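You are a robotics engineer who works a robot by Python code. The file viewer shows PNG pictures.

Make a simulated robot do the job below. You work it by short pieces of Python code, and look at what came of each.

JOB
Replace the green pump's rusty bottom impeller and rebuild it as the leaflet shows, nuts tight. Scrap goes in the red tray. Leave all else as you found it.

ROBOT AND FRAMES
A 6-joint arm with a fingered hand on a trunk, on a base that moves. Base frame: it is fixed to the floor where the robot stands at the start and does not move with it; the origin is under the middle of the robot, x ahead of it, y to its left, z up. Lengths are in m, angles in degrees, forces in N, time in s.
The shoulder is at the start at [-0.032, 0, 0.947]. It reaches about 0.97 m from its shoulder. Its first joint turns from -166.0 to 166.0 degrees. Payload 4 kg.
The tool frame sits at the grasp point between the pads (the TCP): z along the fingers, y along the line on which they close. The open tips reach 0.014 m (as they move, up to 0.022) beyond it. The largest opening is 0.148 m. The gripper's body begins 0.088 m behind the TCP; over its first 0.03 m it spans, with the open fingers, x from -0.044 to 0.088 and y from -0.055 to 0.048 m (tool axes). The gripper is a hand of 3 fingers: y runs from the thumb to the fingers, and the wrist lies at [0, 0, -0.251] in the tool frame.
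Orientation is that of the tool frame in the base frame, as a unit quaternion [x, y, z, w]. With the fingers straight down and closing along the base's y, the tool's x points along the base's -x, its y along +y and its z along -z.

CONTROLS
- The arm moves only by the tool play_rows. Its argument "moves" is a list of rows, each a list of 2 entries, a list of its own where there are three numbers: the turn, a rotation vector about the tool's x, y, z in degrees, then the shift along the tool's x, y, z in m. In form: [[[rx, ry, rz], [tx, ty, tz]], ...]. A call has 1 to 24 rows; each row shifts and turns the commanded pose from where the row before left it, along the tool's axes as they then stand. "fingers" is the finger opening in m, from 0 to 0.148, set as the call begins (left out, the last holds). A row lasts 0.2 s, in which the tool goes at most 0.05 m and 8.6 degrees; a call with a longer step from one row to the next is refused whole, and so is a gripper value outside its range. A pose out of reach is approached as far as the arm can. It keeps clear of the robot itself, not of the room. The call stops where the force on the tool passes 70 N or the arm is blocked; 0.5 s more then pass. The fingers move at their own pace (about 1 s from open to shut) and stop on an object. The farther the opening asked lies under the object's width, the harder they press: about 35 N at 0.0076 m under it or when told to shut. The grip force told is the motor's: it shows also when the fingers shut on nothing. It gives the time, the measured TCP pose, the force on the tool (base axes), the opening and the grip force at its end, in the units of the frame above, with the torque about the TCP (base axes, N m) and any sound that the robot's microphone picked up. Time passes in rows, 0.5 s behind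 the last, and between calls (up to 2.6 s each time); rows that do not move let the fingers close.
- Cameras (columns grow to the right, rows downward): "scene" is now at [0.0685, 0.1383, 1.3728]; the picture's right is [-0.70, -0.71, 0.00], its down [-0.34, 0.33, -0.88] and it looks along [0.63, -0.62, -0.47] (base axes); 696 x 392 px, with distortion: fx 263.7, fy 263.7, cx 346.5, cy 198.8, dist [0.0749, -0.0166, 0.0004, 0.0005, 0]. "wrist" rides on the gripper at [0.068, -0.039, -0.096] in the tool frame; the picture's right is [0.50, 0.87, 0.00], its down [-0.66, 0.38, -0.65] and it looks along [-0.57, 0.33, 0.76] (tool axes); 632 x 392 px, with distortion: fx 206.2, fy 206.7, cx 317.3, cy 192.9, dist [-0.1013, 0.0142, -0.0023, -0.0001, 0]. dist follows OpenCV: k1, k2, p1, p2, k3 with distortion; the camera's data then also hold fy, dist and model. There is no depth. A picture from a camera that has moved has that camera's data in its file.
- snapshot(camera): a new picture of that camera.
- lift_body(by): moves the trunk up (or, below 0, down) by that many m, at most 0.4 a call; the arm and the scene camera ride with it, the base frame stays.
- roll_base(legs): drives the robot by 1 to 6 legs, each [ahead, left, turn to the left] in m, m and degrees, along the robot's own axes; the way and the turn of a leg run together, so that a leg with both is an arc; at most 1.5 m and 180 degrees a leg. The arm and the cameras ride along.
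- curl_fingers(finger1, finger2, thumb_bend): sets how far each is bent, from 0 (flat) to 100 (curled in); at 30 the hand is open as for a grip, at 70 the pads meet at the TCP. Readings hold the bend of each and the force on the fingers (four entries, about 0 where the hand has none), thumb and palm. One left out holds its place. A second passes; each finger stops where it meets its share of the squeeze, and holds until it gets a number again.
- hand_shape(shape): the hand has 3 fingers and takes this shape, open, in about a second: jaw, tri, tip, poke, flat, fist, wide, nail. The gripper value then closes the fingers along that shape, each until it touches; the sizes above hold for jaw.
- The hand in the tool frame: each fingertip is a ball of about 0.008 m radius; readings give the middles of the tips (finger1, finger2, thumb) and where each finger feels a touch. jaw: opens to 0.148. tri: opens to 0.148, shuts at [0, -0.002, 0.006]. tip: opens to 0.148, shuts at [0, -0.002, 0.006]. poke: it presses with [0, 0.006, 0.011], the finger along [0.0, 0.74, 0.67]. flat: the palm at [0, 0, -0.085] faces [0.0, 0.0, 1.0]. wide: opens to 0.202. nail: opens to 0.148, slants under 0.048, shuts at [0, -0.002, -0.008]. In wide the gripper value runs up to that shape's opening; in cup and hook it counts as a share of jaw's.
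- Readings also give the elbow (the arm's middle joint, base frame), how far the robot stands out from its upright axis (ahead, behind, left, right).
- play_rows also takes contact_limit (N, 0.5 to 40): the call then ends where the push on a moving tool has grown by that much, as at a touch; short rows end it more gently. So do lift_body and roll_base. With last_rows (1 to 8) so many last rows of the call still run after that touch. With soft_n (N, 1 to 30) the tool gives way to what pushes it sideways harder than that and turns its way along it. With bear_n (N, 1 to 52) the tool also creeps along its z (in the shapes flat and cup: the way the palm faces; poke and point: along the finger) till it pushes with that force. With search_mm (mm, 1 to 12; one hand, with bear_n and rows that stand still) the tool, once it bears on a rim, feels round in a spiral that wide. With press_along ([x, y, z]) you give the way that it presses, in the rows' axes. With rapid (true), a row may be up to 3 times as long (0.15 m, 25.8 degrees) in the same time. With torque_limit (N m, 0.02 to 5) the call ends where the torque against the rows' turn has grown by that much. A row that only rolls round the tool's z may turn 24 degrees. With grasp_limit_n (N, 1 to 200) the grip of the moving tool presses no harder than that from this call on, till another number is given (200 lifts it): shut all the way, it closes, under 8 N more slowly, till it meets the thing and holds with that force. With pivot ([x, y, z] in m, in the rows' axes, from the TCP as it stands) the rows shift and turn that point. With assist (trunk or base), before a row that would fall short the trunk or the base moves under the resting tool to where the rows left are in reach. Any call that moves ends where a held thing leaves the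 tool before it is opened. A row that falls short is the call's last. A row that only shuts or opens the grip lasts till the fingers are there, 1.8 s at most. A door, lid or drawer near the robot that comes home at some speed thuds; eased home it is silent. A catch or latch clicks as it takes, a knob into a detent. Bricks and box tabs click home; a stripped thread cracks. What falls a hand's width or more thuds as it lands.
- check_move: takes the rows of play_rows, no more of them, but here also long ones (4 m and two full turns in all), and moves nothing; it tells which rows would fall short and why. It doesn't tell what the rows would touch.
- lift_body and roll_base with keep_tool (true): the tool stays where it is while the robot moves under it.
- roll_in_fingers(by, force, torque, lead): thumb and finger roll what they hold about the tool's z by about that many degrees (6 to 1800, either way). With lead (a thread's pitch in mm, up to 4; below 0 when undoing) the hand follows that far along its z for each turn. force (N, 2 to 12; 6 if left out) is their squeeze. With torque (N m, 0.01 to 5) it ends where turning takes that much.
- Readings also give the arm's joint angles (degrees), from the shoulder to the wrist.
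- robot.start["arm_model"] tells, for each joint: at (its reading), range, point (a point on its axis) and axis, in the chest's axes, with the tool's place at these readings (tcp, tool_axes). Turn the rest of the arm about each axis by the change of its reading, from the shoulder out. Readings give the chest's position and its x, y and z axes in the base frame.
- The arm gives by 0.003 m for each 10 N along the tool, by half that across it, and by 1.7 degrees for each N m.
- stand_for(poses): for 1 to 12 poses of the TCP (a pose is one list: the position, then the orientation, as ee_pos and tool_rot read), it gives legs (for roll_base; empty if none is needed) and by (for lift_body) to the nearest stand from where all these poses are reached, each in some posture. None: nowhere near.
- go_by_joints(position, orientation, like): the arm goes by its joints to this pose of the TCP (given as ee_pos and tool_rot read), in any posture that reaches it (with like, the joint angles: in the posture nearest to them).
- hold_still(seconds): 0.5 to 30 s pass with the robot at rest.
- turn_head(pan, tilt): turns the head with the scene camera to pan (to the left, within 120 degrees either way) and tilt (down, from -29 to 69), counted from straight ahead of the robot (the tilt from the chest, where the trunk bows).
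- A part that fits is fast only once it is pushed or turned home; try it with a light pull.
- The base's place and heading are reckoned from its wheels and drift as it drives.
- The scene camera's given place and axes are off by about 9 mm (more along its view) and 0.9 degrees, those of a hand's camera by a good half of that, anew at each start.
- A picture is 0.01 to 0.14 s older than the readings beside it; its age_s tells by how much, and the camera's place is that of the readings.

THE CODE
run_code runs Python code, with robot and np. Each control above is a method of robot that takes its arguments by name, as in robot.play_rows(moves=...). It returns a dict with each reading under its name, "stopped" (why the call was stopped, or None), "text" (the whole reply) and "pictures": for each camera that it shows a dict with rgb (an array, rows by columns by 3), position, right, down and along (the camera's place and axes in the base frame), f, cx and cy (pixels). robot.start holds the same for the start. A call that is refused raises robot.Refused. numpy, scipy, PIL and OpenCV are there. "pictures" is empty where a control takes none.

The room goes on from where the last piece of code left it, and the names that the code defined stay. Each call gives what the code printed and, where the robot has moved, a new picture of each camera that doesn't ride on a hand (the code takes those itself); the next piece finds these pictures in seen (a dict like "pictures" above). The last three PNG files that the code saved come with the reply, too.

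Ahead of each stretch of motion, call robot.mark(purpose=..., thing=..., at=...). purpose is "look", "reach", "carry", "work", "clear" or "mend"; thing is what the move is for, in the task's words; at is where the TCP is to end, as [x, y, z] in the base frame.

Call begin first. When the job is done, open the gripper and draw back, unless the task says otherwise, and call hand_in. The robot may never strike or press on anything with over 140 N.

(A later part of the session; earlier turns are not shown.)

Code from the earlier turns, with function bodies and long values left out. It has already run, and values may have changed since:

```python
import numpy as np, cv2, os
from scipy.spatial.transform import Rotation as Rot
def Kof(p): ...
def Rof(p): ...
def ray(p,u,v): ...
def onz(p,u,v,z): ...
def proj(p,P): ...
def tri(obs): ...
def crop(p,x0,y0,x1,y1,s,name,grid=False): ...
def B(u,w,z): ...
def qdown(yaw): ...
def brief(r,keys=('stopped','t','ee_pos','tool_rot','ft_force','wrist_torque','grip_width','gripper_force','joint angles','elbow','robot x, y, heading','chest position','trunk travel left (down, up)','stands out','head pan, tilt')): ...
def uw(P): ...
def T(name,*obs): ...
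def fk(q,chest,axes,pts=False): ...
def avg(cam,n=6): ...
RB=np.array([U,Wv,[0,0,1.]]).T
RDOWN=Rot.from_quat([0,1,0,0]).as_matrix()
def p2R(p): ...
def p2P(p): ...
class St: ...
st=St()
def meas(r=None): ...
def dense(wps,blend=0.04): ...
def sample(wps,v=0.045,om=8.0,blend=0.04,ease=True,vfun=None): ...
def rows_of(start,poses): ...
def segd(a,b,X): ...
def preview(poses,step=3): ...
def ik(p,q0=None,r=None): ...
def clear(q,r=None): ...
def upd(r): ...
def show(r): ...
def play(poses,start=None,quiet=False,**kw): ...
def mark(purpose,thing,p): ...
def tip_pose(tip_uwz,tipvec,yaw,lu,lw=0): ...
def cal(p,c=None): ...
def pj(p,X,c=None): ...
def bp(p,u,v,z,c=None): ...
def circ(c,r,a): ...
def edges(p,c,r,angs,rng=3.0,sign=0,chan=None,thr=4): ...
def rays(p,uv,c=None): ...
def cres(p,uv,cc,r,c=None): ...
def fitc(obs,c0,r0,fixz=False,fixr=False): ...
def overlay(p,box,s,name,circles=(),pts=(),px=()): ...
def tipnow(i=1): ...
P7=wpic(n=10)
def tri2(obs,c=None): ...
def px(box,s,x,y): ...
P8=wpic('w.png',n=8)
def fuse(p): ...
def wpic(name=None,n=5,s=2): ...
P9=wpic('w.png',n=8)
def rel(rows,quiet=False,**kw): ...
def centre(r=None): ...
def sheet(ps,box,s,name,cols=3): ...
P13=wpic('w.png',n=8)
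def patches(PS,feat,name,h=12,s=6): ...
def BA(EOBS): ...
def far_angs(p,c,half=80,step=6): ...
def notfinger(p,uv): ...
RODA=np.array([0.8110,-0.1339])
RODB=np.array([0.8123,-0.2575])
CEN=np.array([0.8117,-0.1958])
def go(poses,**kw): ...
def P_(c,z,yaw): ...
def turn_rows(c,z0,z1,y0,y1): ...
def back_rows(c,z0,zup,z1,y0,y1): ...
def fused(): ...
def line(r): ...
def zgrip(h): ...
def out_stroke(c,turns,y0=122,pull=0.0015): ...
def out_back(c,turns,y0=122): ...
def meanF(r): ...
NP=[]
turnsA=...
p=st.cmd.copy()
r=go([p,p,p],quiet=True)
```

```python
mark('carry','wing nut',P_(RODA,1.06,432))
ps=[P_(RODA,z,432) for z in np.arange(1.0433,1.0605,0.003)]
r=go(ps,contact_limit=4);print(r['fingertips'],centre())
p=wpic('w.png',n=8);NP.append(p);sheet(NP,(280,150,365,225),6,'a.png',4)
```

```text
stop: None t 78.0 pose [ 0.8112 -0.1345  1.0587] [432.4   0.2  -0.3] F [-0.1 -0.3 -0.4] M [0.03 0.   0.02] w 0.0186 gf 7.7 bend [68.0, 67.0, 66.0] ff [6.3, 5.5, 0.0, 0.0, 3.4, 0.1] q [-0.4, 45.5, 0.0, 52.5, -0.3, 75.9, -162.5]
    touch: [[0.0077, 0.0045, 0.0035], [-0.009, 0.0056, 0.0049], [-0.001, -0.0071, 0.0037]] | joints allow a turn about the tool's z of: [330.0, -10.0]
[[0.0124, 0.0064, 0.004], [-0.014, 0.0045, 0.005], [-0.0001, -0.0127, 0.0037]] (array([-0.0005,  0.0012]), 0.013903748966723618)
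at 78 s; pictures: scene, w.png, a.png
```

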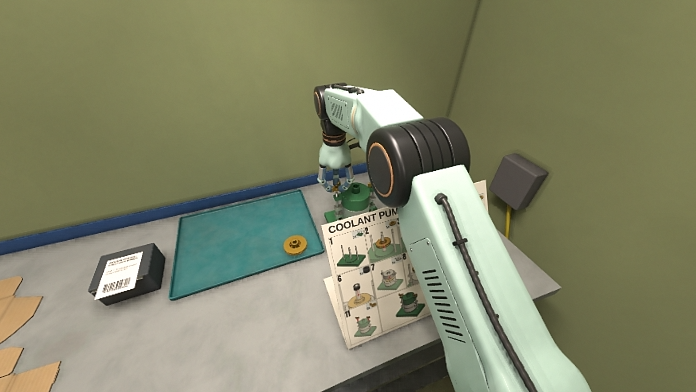

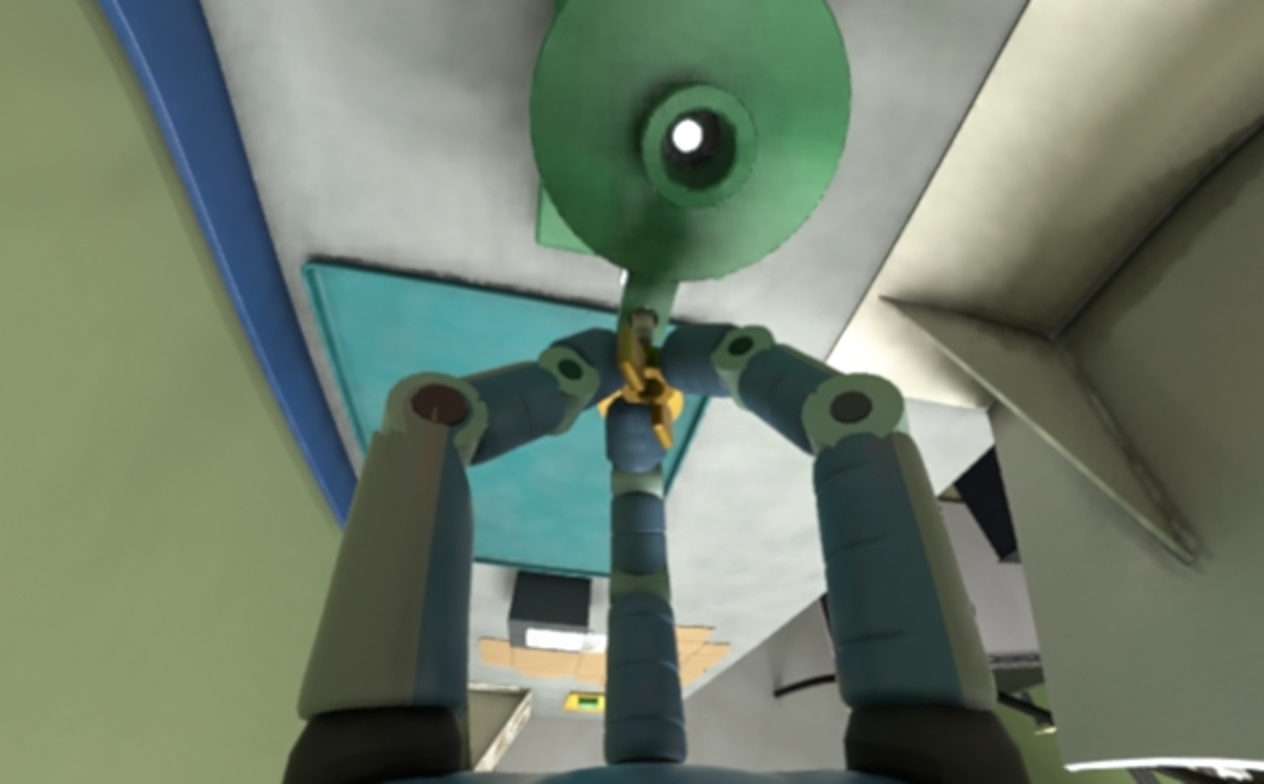

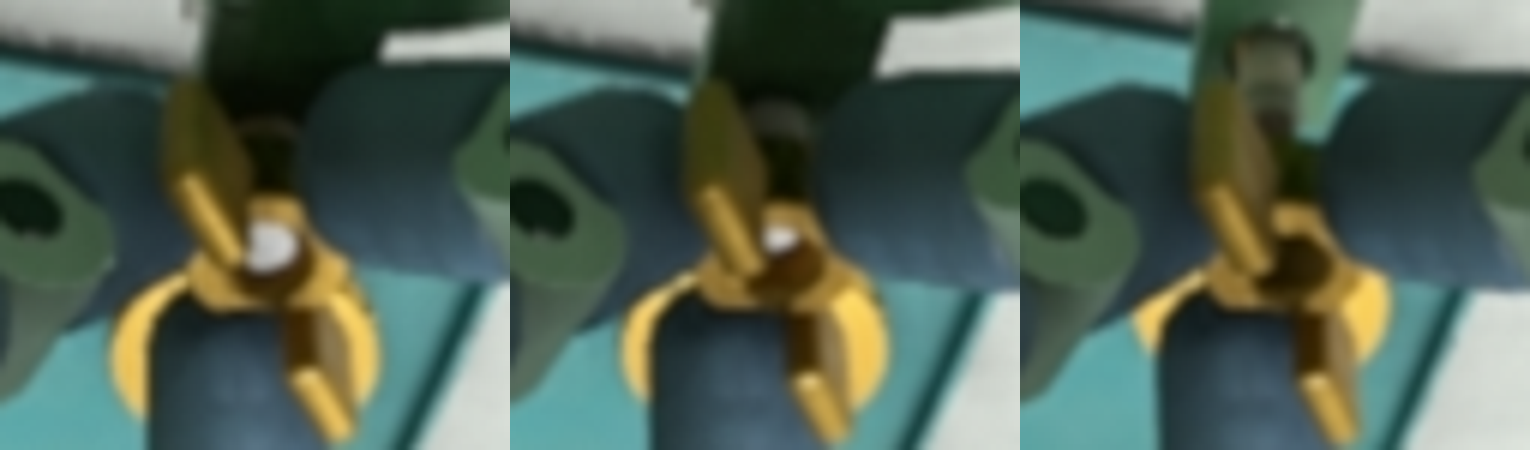

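```python
print('tray corners',bp(P7,487/2,275/2,0.893),bp(P7,80/2,292/2,0.893),bp(P9,68/2,360/2,0.893))
print('red',[bp(P7,u/2,v/2,0.912) for u,v in((932,122),(1202,31),(1120,250),(947,306))])
for nm,a,b in (('RL',(932,122),(998,174)),('FL',(947,306),(1000,352)),('FR',(1120,250),(1170,299))):
    print(nm,tri2([(P7,a[0]/2,a[1]/2),(P8,b[0]/2,b[1]/2)]))
PARK={'nutA':np.array([0.757,0.175]),'nutB':np.array([0.757,0.12])}
def travel(wps,v=0.045,om=20,blend=0.04,**kw):
    ps=sample([st.cmd]+list(wps),v=v,om=om,blend=blend)
    q=None
    for p in ps:
        q,e=ik(p,q);assert e<0.02,('reach',p,e);assert abs(q[6])<171,('j7',p,q);c=clear(q);assert min(c)>0.095,('leaflet',p,c)
    return go(ps,**kw)
def dense(wps,blend=0.04):
    wps=[np.array(w,float) for w in wps];pts=[wps[0]]
    def L(a,b): return max(np.linalg.norm((a-b)[:3]),1e-9)
    for i in range(1,len(wps)-1):
        a,b,c=wps[i-1:i+2];bl=blend[i-1] if hasattr(blend,'__len__') else blend
        p0=b+(a-b)*min(bl/L(a,b),.5);p2=b+(c-b)*min(bl/L(b,c),.5)
        pts+=list(np.linspace(pts[-1],p0,40)[1:])
        pts+=[(1-t)**2*p0+2*t*(1-t)*b+t*t*p2 for t in np.linspace(0,1,20)[1:]]
    pts+=list(np.linspace(pts[-1],wps[-1],40)[1:]);return np.array(pts)
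c=PARK['nutA'];mark('carry','wing nut',P_(c,0.905,270))
r=travel([P_((0.80,-0.07),1.068,420),P_(c,0.99,280),P_(c,0.918,270)],v=0.04)
pn=wpic('w.png')
```

```text
tray corners [ 0.7227 -0.0588  0.893 ] [0.7175 0.3475 0.893 ] [0.7183 0.3486 0.893 ]
red [array([ 0.8409, -0.3626,  0.912 ]), array([ 0.8961, -0.5088,  0.912 ]), array([ 0.7674, -0.5681,  0.912 ]), array([ 0.7108, -0.4356,  0.912 ])]
RL (array([ 0.8381, -0.3813,  0.8834]), [0.0002, 0.0002])
FL (array([ 0.7133, -0.432 ,  0.9161]), [0.0002, 0.0002])
FR (array([ 0.766 , -0.5671,  0.9118]), [0.0017, 0.0017])
Traceback (most recent call last):
  File "code39", line 23, in <module>
    r=travel([P_((0.80,-0.07),1.068,420),P_(c,0.99,280),P_(c,0.918,270)],v=0.04)
  File "code39", line 12, in travel
    return go(ps,**kw)
  File "code35", line 4, in go
    def go(poses,**kw): return play(poses,st.cmd,**kw)
                               ~~~~^^^^^^^^^^^^^^^^^^^
  File "code13", line 14, in play
    r=upd(robot.play_rows(moves=rows,**kw));st.cmd=np.array(poses[-1],float)
          ~~~~~~~~~~~~~~~^^^^^^^^^^^^^^^^^
Refused: row 3 steps farther than a row can; nothing moved
at 78 s; pictures: scene
```

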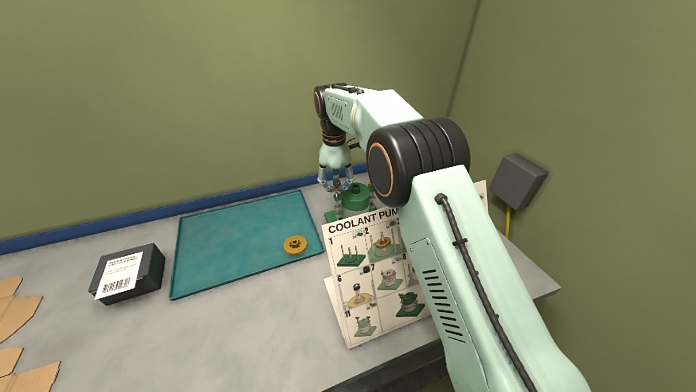

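```python
def travel(wps,v=0.045,om=8.4,blend=0.04,**kw):
    ps=sample([st.cmd]+list(wps),v=v,om=om,blend=blend)
    q=None
    for p in ps:
        q,e=ik(p,q);assert e<0.02,('reach',p,e);assert abs(q[6])<171,('j7',p,q);c=clear(q);assert min(c)>0.095,('leaflet',p,c)
    return go(ps,**kw)
r=travel([P_((0.80,-0.07),1.068,404),P_(c,0.99,290),P_(c,0.918,270)],v=0.04)
pn=wpic('w.png')
```

```text
stop: None t 82.7 pose [0.754  0.1721 0.9158] [270.2  -0.2  -0. ] F [ 0.2  0.8 -0.3] M [-0.    0.01 -0.01] w 0.0192 gf 8.0 bend [68.0, 67.0, 65.0] ff [6.7, 6.0, 0.1, 0.1, 2.7, 0.1] q [-27.5, 57.8, 0.0, 53.5, -3.0, 63.7, 28.0]
    touch: [[0.0062, 0.005, 0.0035], [-0.0088, 0.0047, 0.0052], [-0.0002, -0.0068, 0.0043]] | joints allow a turn about the tool's z of: [140.0, -200.0]
at 83 s; pictures: scene, w.png
```

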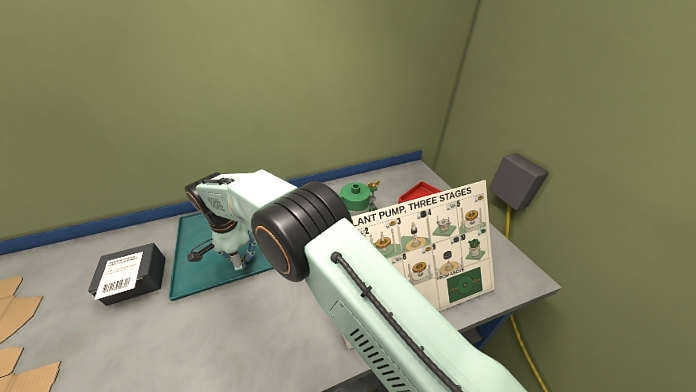

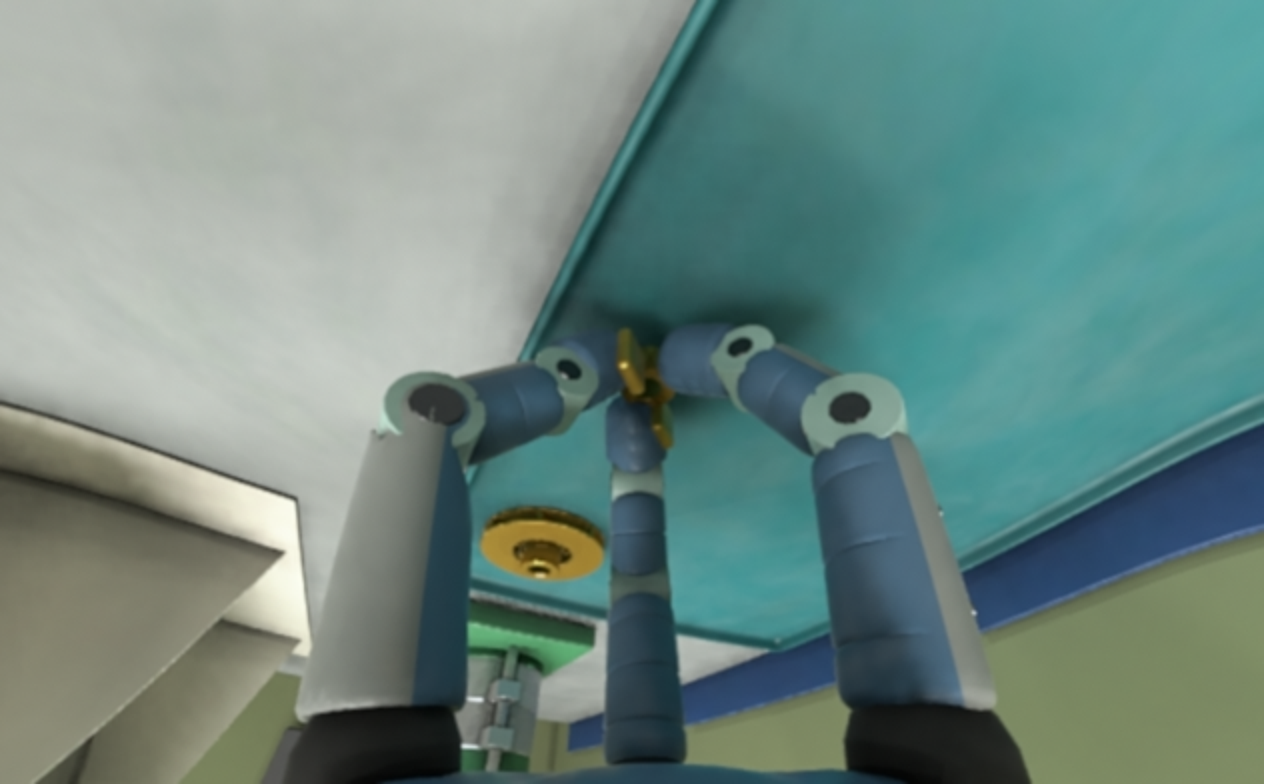

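```python
def pose_of(p):
    Rm=p['Rt'];z=Rm[:,2];ax=np.cross([0,0,-1.],z);s=np.linalg.norm(ax);rv=ax/s*np.arctan2(s,-z[2]) if s>1e-9 else np.zeros(3)
    Y=Rot.from_rotvec(-rv).as_matrix()@Rm@RDOWN.T;yaw=np.degrees(np.arctan2(Y[1,0],Y[0,0]));yaw+=360*round((p['pose'][3]-yaw)/360)
    return np.r_[p['P'],yaw,-np.degrees(rv[1]),np.degrees(rv[0])]
def sync(p=None,verbose=True):
    p=p or wpic(n=1);m=pose_of(p)
    if verbose: print('sync',np.round((m-st.cmd)[:3]*1000,1),np.round((m-st.cmd)[3:],2))
    st.cmd=m;return p
def touch_down(c,z_end,yaw,limit=2.0,step=0.002,first=None,**kw):
    s=st.cmd;ps=[]
    if first is not None: ps+=list(sample([s,P_(c,first,yaw)],v=0.005,ease=False));s=ps[-1]
    ps+=list(sample([s,P_(c,z_end,yaw)],v=step,ease=False))
    r=go(ps,contact_limit=limit,**kw)
    if r['stopped']: st.cmd=P_(c,fused()[2],yaw)
    return r
sync(pn)
PARK['nutA']=np.array([0.764,0.17]);PARK['nutB']=np.array([0.764,0.115])
r=touch_down(PARK['nutA'],0.893,270,first=0.912)
pn=wpic();print(pn['P']);crop(pn,260,140,390,240,8,'a.png')
```

```text
sync [-2.5 -1.7 -1.2] [ 0.09 -0.14 -0.07]
stop: stopped in row 13: the force on the tool changed by as much as was asked; the commanded pose now lies on the row's line, as far along as the tool got t 85.8 pose [0.764  0.1724 0.8993] [270.2  -0.1  -0.1] F [ 0.7 -0.8  0.2] M [-0.01  0.04  0.01] w 0.0184 gf 7.8 bend [68.0, 67.0, 65.0] ff [6.6, 7.1, 0.0, 0.0, 2.8, 0.0] q [-26.9, 61.2, 0.0, 49.5, -3.0, 64.2, 27.2]
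    touch: [[0.0058, 0.0059, 0.0036], [-0.0084, 0.0057, 0.0064], [0.0005, -0.0071, 0.0041]] | joints allow a turn about the tool's z of: [140.0, -200.0] | stopped in row 13: the force on the tool changed by as much as was asked; the commanded pose now lies on the row's line, as far along as the tool got
[0.765  0.1719 0.8993]
at 86 s; pictures: scene, a.png
```

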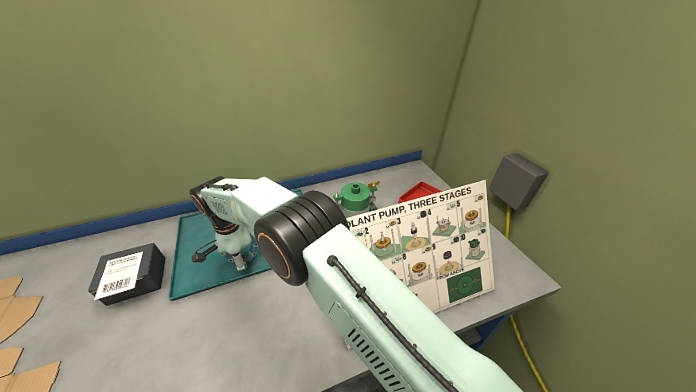

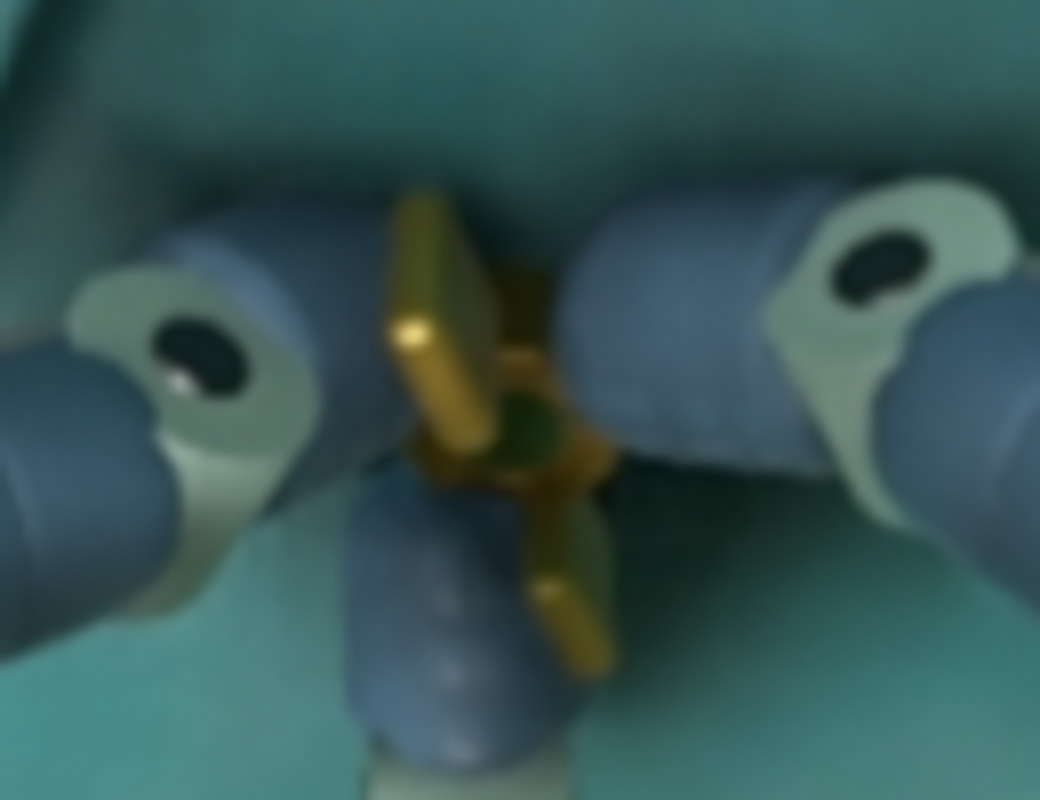

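```python
sync(pn)
c=st.cmd[:2].copy();mark('clear','wing nut',P_(c,0.93,270))
r=go([P_(c,0.900,270),P_(c,0.9005,270),P_(c,0.905,270),P_(c,0.918,270),P_(c,0.93,270)],fingers=0.040)
pa=sync(wpic(n=6));crop(pa,260,120,390,230,8,'a.png')
mark('reach','wing nut',P_(RODB,1.06,90))
r=travel([P_((0.775,0.11),1.03,230),P_((0.80,-0.12),1.085,135),P_(RODB,1.075,93),P_(RODB,1.062,90)],blend=[0.06,0.06,0.01])
pb=sync(wpic('w.png',n=6));crop(pb,260,120,390,230,8,'b.png')
```

```text
sync [1.  1.9 0.2] [ 0.23 -0.03 -0.08]
stop: None t 87.2 pose [0.7638 0.1712 0.9291] [270.2  -0.    0. ] F [-0.4  0.2  1. ] M [ 0.01 -0.01  0.  ] w 0.0404 gf 0.0 bend [60.0, 59.0, 59.0] ff [0.0, 0.1, 0.0, 0.0, 0.0, 0.1] q [-26.9, 58.5, 0.0, 49.8, -2.9, 66.6, 27.1]
    joints allow a turn about the tool's z of: [140.0, -200.0]
sync [-0.4 -1.2 -0.5] [ 0.2  -0.03 -0.05]
stop: None t 92.2 pose [ 0.8118 -0.2562  1.0582] [90. -0.  0.] F [-0.3 -0.2  1.2] M [-0.    0.01 -0.04] w 0.0404 gf 0.0 bend [60.0, 59.0, 59.0] ff [0.0, 0.1, 0.0, 0.0, 0.1, 0.0] q [10.5, 48.8, 0.0, 46.2, 1.2, 79.2, 168.7]
    joints allow a turn about the tool's z of: [0.0, -340.0]
sync [-0.7  1.9 -3.2] [-0.04  0.05  0.05]
at 92 s; pictures: scene, a.png, w.png, b.png
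```

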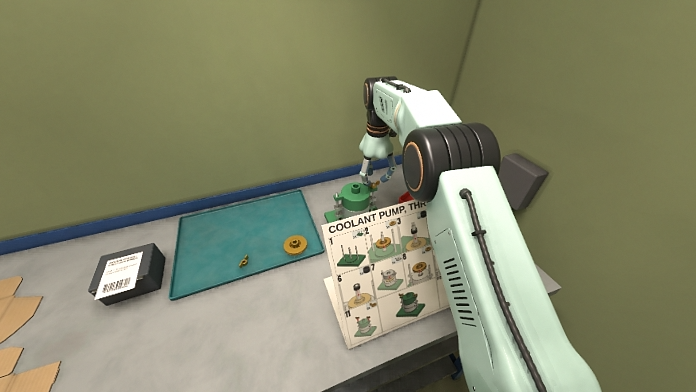

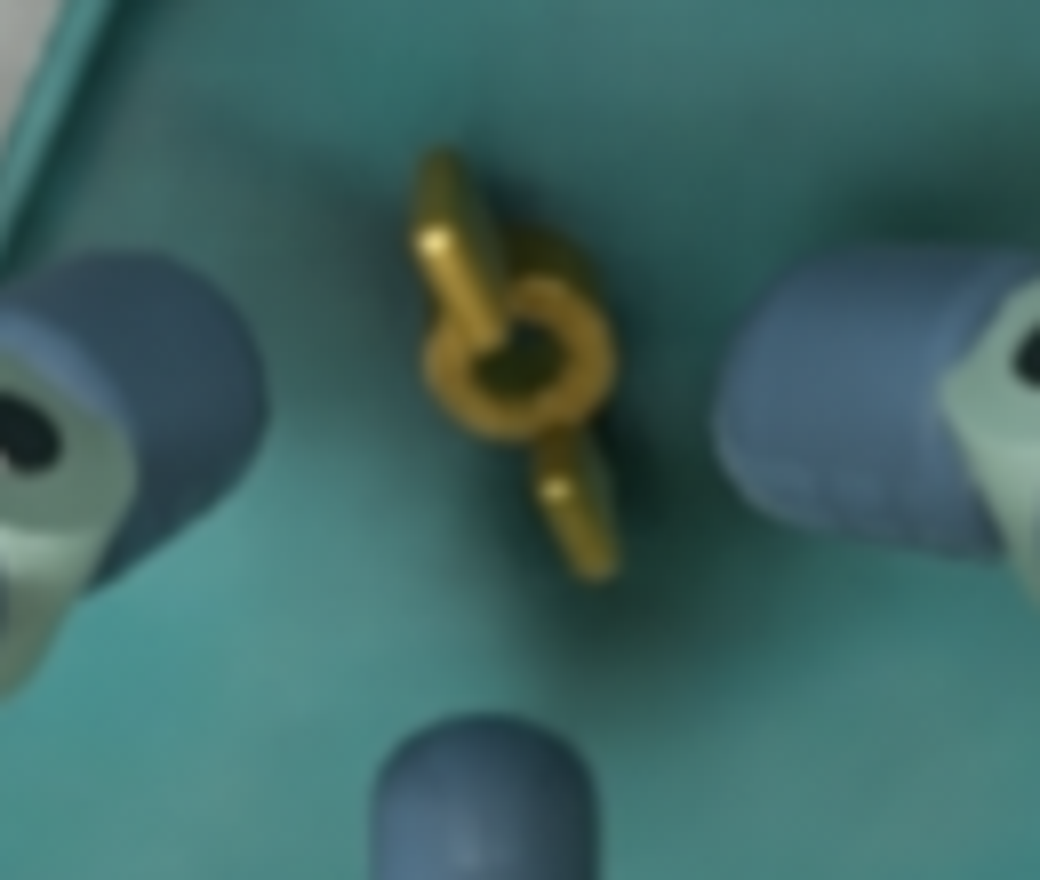

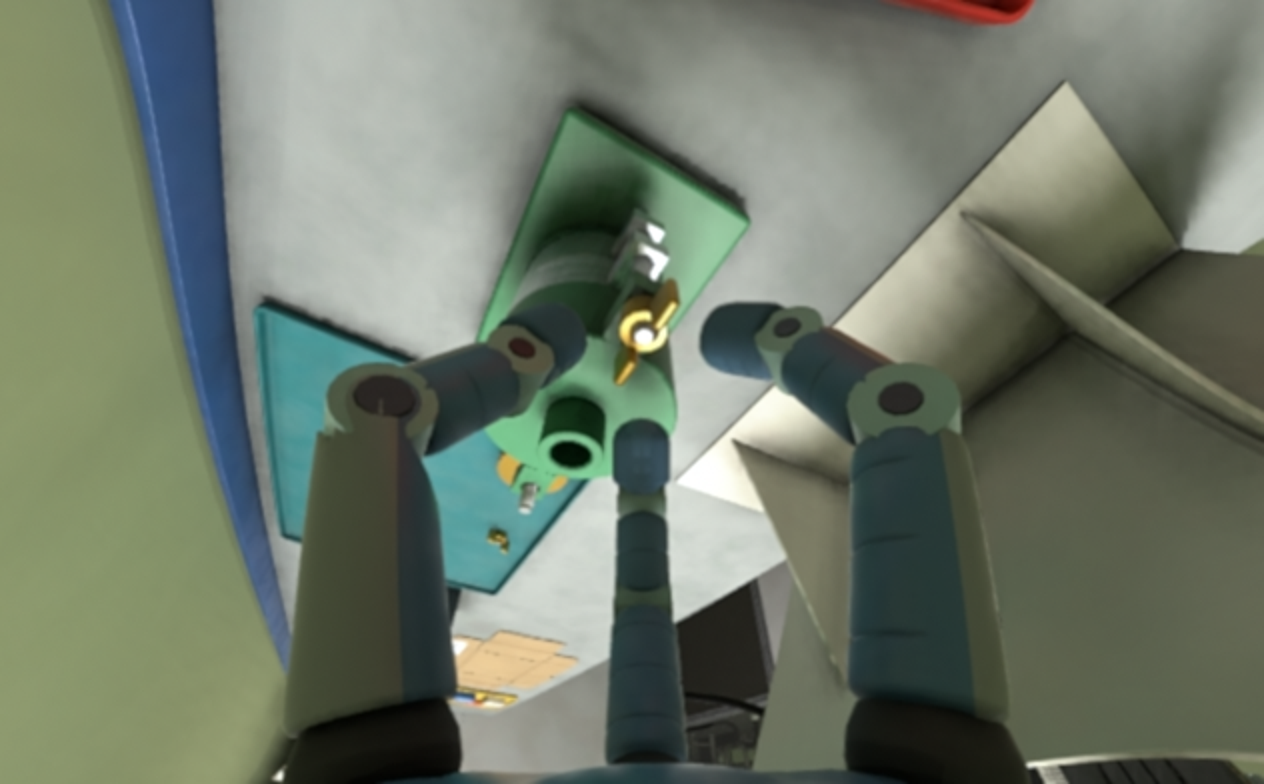

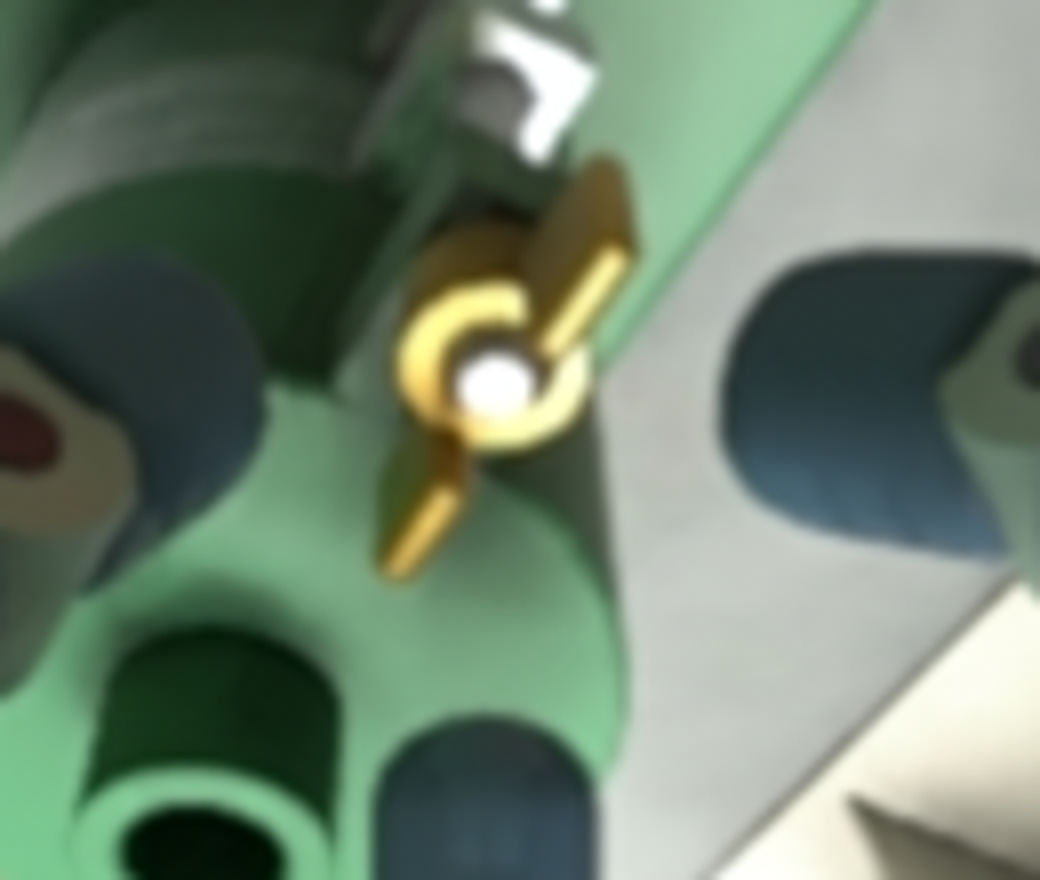

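```python
NUTA=bp(pa,*px((260,120),8,520,358),0.896);print('nutA parked',NUTA)
print('rodB',bp(pb,*px((260,120),8,496,387),1.0325),bp(pb,527/2-.25,509/2-.25,1.0325))
RODB=(RODB+bp(pb,*px((260,120),8,496,387),1.0325)[:2])/2
mark('reach','wing nut',P_(RODB,1.036,90))
line(go([P_(RODB,1.053,90),P_(RODB,1.043,90),P_(RODB,1.0362,90)],quiet=True))
p=wpic();print(pose_of(p))
mark('work','wing nut',P_(RODB,1.036,428))
r=go([P_(RODB,1.0362,90)]*2+[P_(RODB,1.0362,y) for y in (94,100,110)]+turn_rows(RODB,1.0362,1.0362,110,427),fingers=0.016,grasp_limit_n=12,torque_limit=1.0);
p2=wpic();sheet([p,p2],(270,140,375,235),6,'a.png')
```

```text
nutA parked [0.7666 0.172  0.896 ]
rodB [ 0.8125 -0.2573  1.0325] [ 0.81   -0.1363  1.0325]
None 93.2 [ 0.8111 -0.259   1.0379] 90.1 F [-0.4  0.2  0.8] Mz -0.01 w 0.0404 ff [0.0, 0.0, 0.0] []
[ 0.8111 -0.258   1.038  90.0957 -0.0239  0.0378]
stop: None t 98.1 pose [ 0.8105 -0.2582  1.0412] [427.1   0.3   0.3] F [-2.6  1.   1.7] M [ 0.01 -0.05 -0.05] w 0.0186 gf 11.8 bend [71.0, 70.0, 66.0] ff [5.9, 7.2, 0.0, 0.1, 8.4, 0.0] q [10.7, 49.1, 0.0, 49.0, 1.3, 76.0, -168.6]
    touch: [[0.0053, 0.0021, 0.0061], [-0.0073, 0.0042, 0.0114], [0.0001, -0.0098, 0.0099]] | joints allow a turn about the tool's z of: [340.0, 0.0]
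at 98 s; pictures: scene, a.png
```

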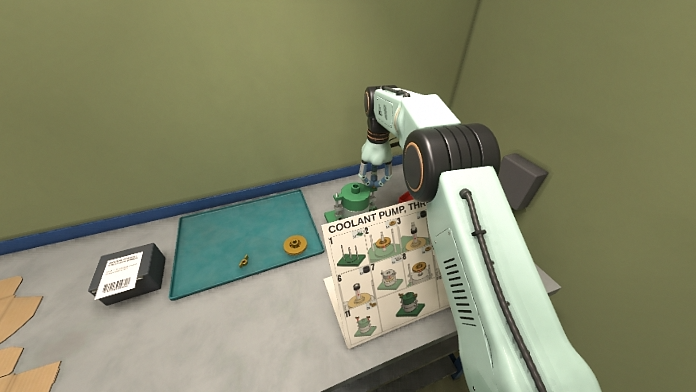

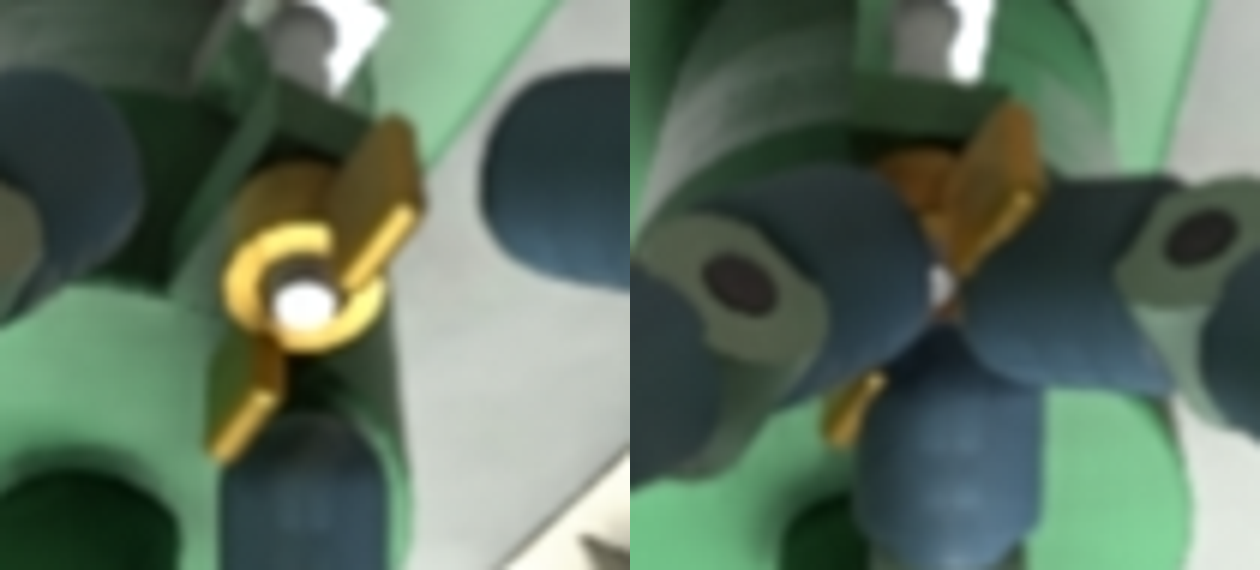

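```python
turnsB=333/360
def out_back(c,turns,y0=122):
    h=turns*0.001
    r=go(back_rows(c,st.cmd[2],1.057+h,zgrip(h)+0.001,st.cmd[3],y0),fingers=0.040,quiet=True);line(r);return sync(wpic())
def out_stroke(c,turns,y0=122,y1=428,pull=0.0,op=0.018):
    h0=turns*0.001;z0=zgrip(h0)
    rows=[P_(c,z0,y0)]+turn_rows(c,z0,z0,y0,y1)
    if pull: rows+=[P_(c,z0+pull/2,y1)]+[P_(c,z0+pull,y1)]*3
    r=go(rows,fingers=op,quiet=True);line(r)
    if pull: print('   pull',meanF(r))
    return r
st.cmd[2]+=0.002
NP=[]
for k in range(2):
    NP.append(out_back(RODB,turnsB,120));out_stroke(RODB,turnsB,120,428);turnsB+=300/360
NP.append(out_back(RODB,turnsB,120))
sheet(NP,(280,150,365,225),6,'a.png',4);print(turnsB)
```

```text
None 102.4 [ 0.8102 -0.258   1.0367] 119.8 F [ 0.8 -0.7  0.2] Mz 0.02 w 0.0401 ff [0.0, 0.0, 0.1] []
sync [-2.1 -0.3  0.2] [-0.17  0.35  0.19]
None 106.0 [ 0.8121 -0.2592  1.0357] 428.2 F [-5.7  0.6  1.8] Mz -0.03 w 0.0216 ff [7.8, 11.0, 6.1] []
None 110.2 [ 0.8134 -0.258   1.036 ] 120.0 F [-0.8  0.1  0.5] Mz -0.01 w 0.0414 ff [0.0, 0.0, 0.1] []
sync [ 1.1 -0.3 -0.8] [ 0.02 -0.12  0.01]
None 113.6 [ 0.8133 -0.2579  1.0363] 428.2 F [2.7 0.5 1.1] Mz -0.03 w 0.0178 ff [0.7, 3.2, 0.1] []
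None 117.7 [ 0.8121 -0.2594  1.037 ] 119.9 F [ 0.4 -0.3  0.8] Mz 0.02 w 0.0401 ff [0.0, 0.1, 0.1] []
sync [-0.4 -1.5  0.5] [-0.16 -0.1   0.05]
2.591666666666667
at 118 s; pictures: scene, a.png
```

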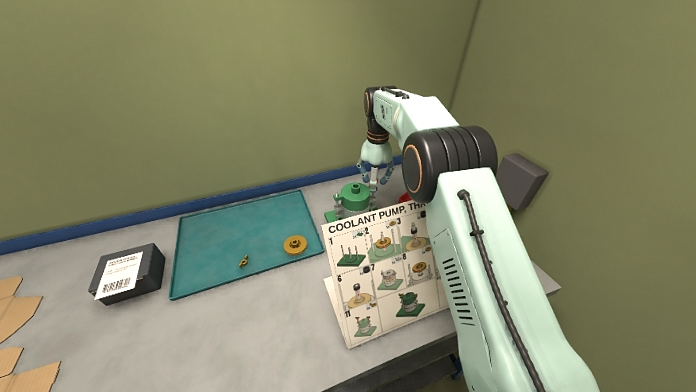

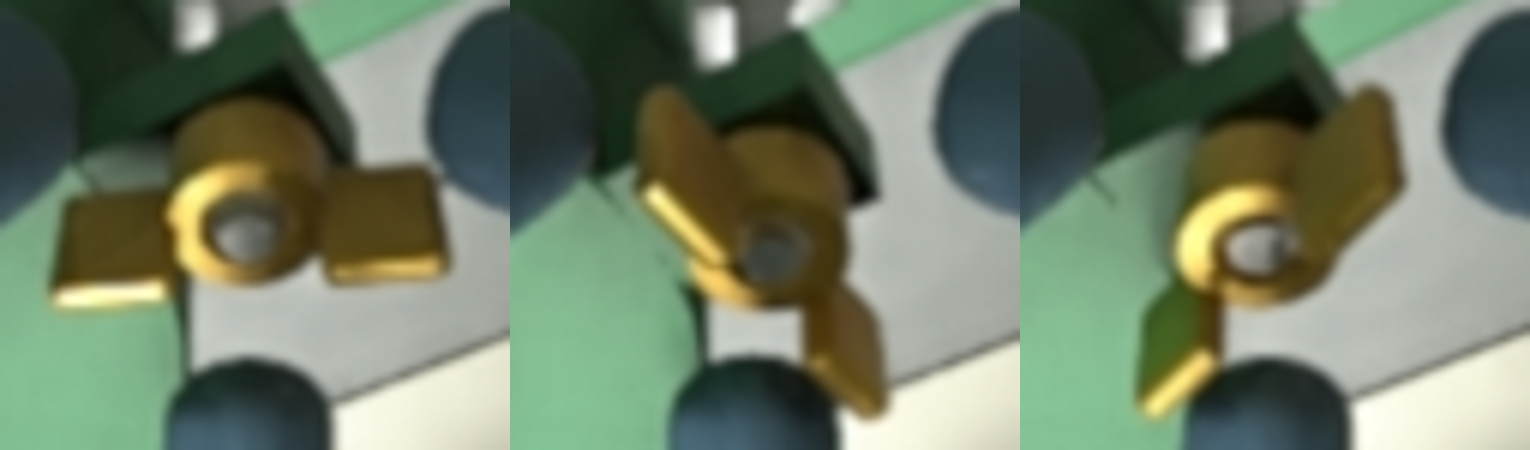

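```python
r=out_stroke(RODB,turnsB,120,428,pull=0.003,op=0.016);turnsB+=300/360
p=wpic();sheet([NP[-1],p],(280,150,365,225),7,'a.png',4)
```

```text
None 121.5 [ 0.8118 -0.2558  1.0371] 428.3 F [-2.6  2.  -2.7] Mz -0.07 w 0.0195 ff [9.5, 6.0, 8.8] []
   pull [-1.8522  2.1654 -3.25  ]
at 122 s; pictures: scene, a.png
```

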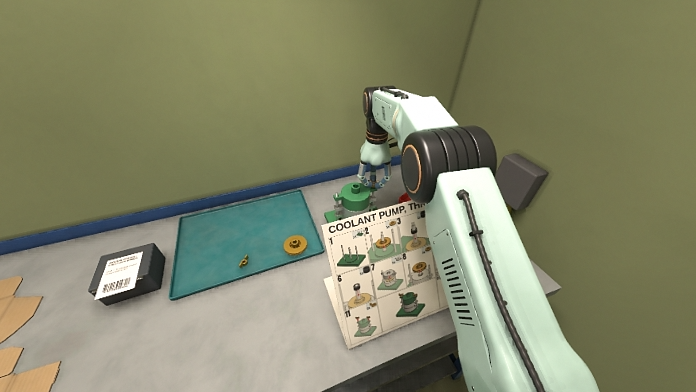

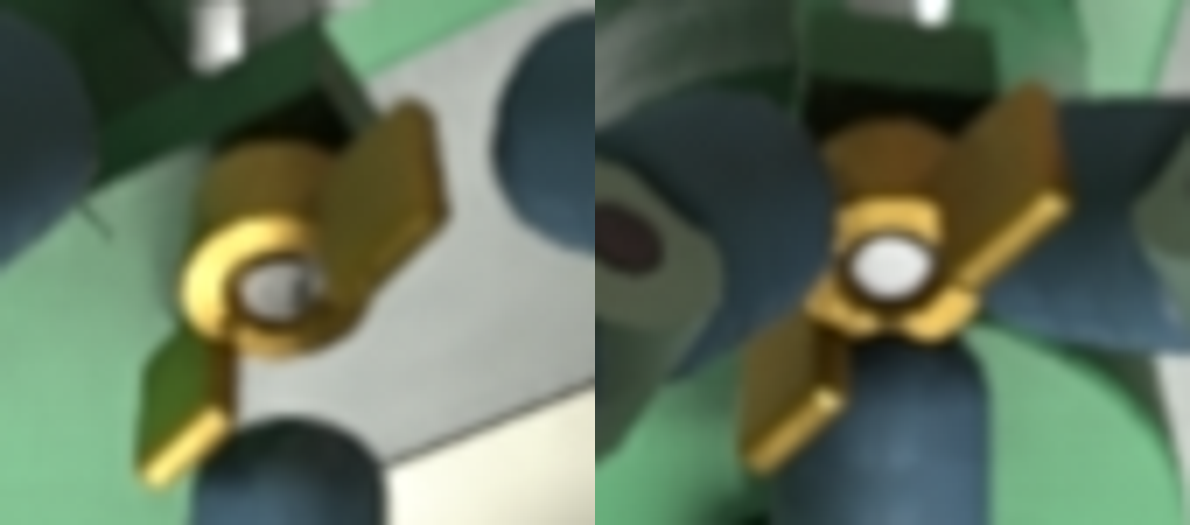

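```python
p1=out_back(RODB,turnsB,122)
r=out_stroke(RODB,turnsB,122,427,pull=0.0035,op=0.016);turnsB+=300/360
p=wpic();sheet([p1,p],(280,150,365,225),7,'a.png',4)
```

```text
None 125.8 [ 0.8128 -0.2568  1.037 ] 121.8 F [-0.1 -0.4 -0.7] Mz 0.01 w 0.0408 ff [0.0, 0.0, 0.0] []
sync [ 0.1  0.8 -0.2] [-0.18 -0.13 -0.08]
None 129.7 [ 0.8131 -0.2579  1.0389] 427.1 F [-0.5 -1.1 -0.3] Mz -0.01 w 0.0192 ff [6.5, 5.9, 3.4] []
   pull [-0.7616 -1.0479 -0.72  ]
at 130 s; pictures: scene, a.png
```

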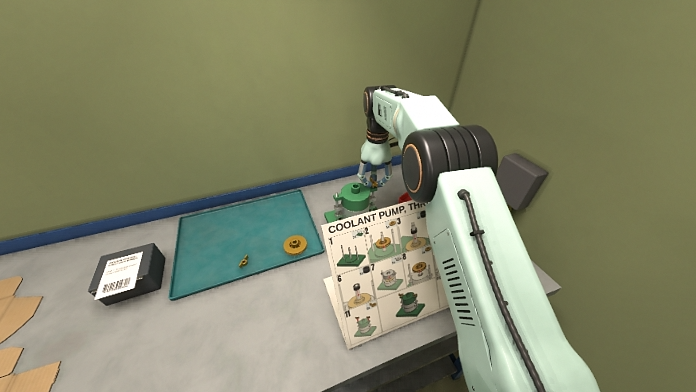

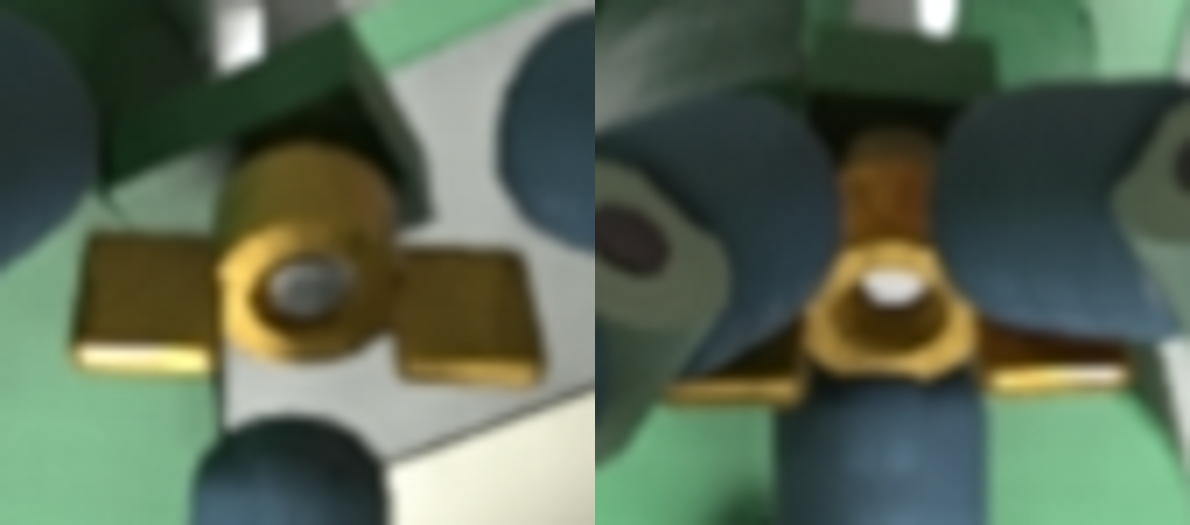

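```python
c=np.array([0.765,0.113]);mark('carry','wing nut',P_(c,0.90,280))
r=go([P_(RODB,z,427) for z in np.arange(1.043,1.0605,0.004)],contact_limit=4)
assert not r['stopped']
sync()
r=travel([P_(RODB,1.083,420),P_((0.80,-0.09),1.083,365),P_(c,1.0,295),P_(c,0.918,280)],v=0.04,blend=[0.015,0.06,0.05])
pn=sync(wpic())
r=touch_down(c,0.893,280,first=0.908)
pn=sync(wpic());print(pn['P']);crop(pn,260,140,390,240,8,'a.png')
```

```text
stop: None t 131.1 pose [ 0.8125 -0.2571  1.0586] [426.9   0.2  -0. ] F [ 0.1  0.1 -0.4] M [-0.02 -0.02 -0.02] w 0.0194 gf 8.9 bend [68.0, 67.0, 65.0] ff [6.0, 6.3, 0.0, 0.0, 3.6, 0.1] q [10.5, 48.9, 0.0, 46.0, 1.1, 79.2, -168.3]
    touch: [[0.0077, 0.0038, 0.0043], [-0.0074, 0.0061, 0.0041], [-0.001, -0.0078, 0.0037]] | joints allow a turn about the tool's z of: [340.0, 0.0]
sync [0.2 1.  0.3] [-0.05  0.18 -0.02]
stop: None t 135.6 pose [0.7646 0.1112 0.9157] [280.  -0.   0.] F [ 0.1 -0.4 -0.6] M [ 0.03 -0.02  0.01] w 0.0192 gf 8.8 bend [68.0, 67.0, 66.0] ff [6.8, 6.6, 0.1, 0.0, 3.0, 0.0] q [-22.2, 54.2, 0.0, 60.4, -2.5, 60.0, 12.7]
    touch: [[0.0065, 0.0034, 0.0043], [-0.0083, 0.0067, 0.0042], [0.0001, -0.0076, 0.0035]] | joints allow a turn about the tool's z of: [160.0, -180.0]
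sync [ 0.4 -1.7 -1.2] [-0.01  0.01  0.01]
stop: stopped in row 10: the force on the tool changed by as much as was asked; the commanded pose now lies on the row's line, as far along as the tool got t 138.1 pose [0.7615 0.1131 0.8977] [280.  -0.   0.] F [ 0.  -0.1 -0.9] M [-0.04 -0.01 -0.01] w 0.0198 gf 10.0 bend [68.0, 67.0, 66.0] ff [7.1, 7.7, 0.0, 0.1, 4.2, 0.0] q [-22.4, 55.8, 0.0, 60.6, -2.6, 58.2, 13.0]
    touch: [[0.0071, 0.0043, 0.0042], [-0.0074, 0.0063, 0.0037], [-0.0001, -0.0082, 0.004]] | joints allow a turn about the tool's z of: [160.0, -180.0] | stopped in row 10: the force on the tool changed by as much as was asked; the commanded pose now lies on the row's line, as far along as the tool got
sync [-1.2  0.7 -0.2] [ 0.01  0.01 -0.  ]
[0.7638 0.1137 0.8975]
at 138 s; pictures: scene, a.png
```

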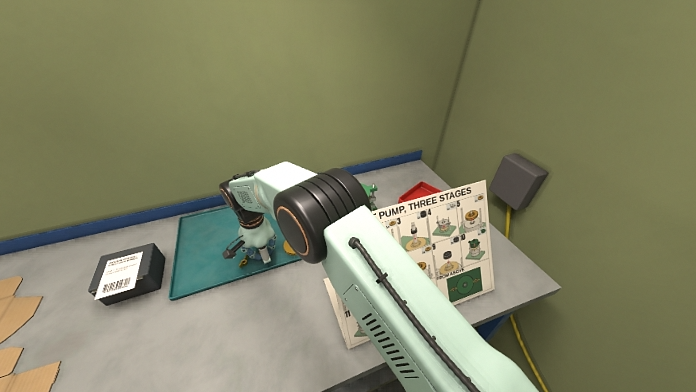

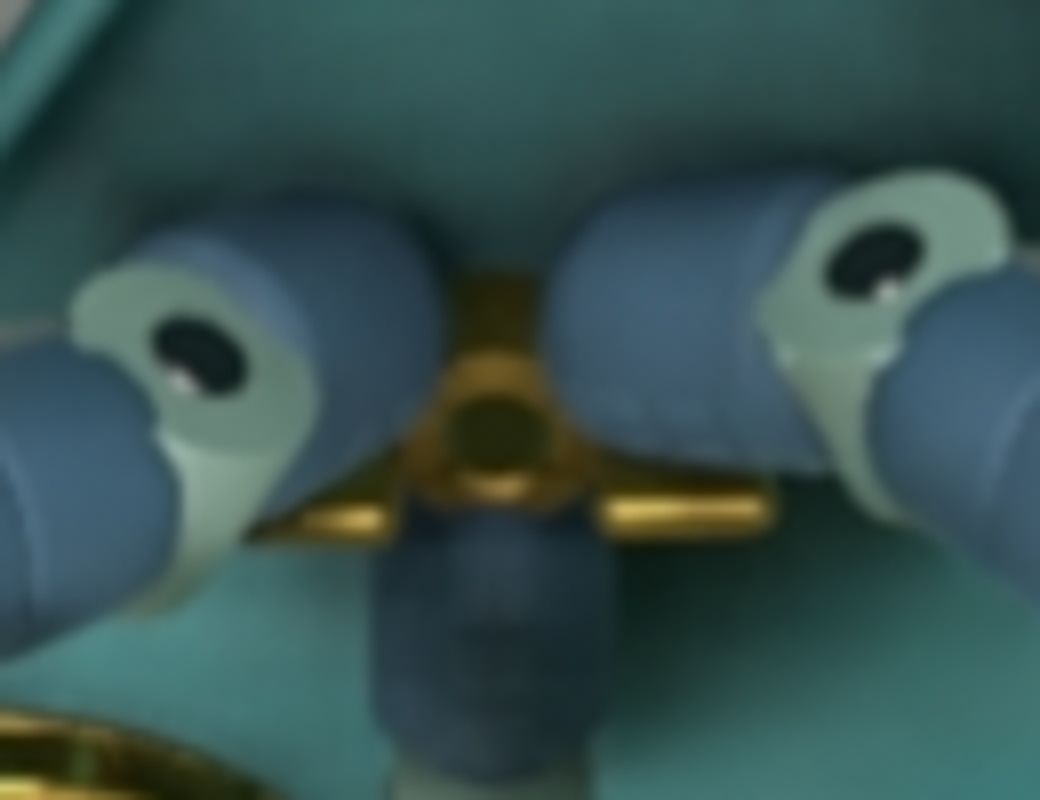

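```python
c=st.cmd[:2].copy();mark('clear','wing nut',P_(c,0.93,280))
r=go([P_(c,0.899,280),P_(c,0.8995,280),P_(c,0.905,280),P_(c,0.918,280),P_(c,0.93,280)],fingers=0.040)
pb=sync(wpic(n=6));crop(pb,260,120,390,230,8,'a.png')
mark('reach','cover',P_(CEN,1.07,150))
r=travel([P_((0.77,0.09),1.04,240),P_((0.80,-0.10),1.09,175),P_(CEN,1.075,150)],blend=[0.06,0.06],fingers=0.115);print(r['fingertips'])
pc=sync(wpic('w.png',n=8))
overlay(pc,(220,30,430,220),5,'b.png',[([*CEN,z],0.0453) for z in (1.018,0.978,0.946,0.914)],pts=[[*RODA,1.0325],[*RODB,1.0325]])
```

```text
stop: None t 139.6 pose [0.7621 0.1127 0.9302] [280.1  -0.    0. ] F [-0.6 -0.  -1. ] M [-0.03  0.04 -0.02] w 0.0402 gf 0.0 bend [59.0, 60.0, 59.0] ff [0.0, 0.0, 0.0, 0.0, 0.0, 0.0] q [-22.4, 52.9, 0.0, 60.6, -2.5, 61.1, 12.8]
    joints allow a turn about the tool's z of: [160.0, -180.0]
sync [-0.2 -1.4  0.9] [ 0.05  0.02 -0.01]
stop: None t 143.3 pose [ 0.8128 -0.1955  1.0746] [150.1  -0.1   0.1] F [ 0.5 -0.1 -0.2] M [ 0.04 -0.03 -0.03] w 0.1117 gf 0.0 bend [39.0, 39.0, 40.0] ff [0.0, 0.1, 0.1, 0.0, 0.1, 0.1] q [5.2, 46.8, 0.0, 47.3, 0.6, 80.3, 113.9]
    joints allow a turn about the tool's z of: [50.0, -280.0]
[[0.0556, 0.0338, 0.0054], [-0.0557, 0.0326, 0.0064], [-0.0002, -0.0645, 0.0062]]
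sync [ 1.1  0.2 -0.2] [ 0.12 -0.22  0.12]
at 143 s; pictures: scene, a.png, w.png, b.png
```

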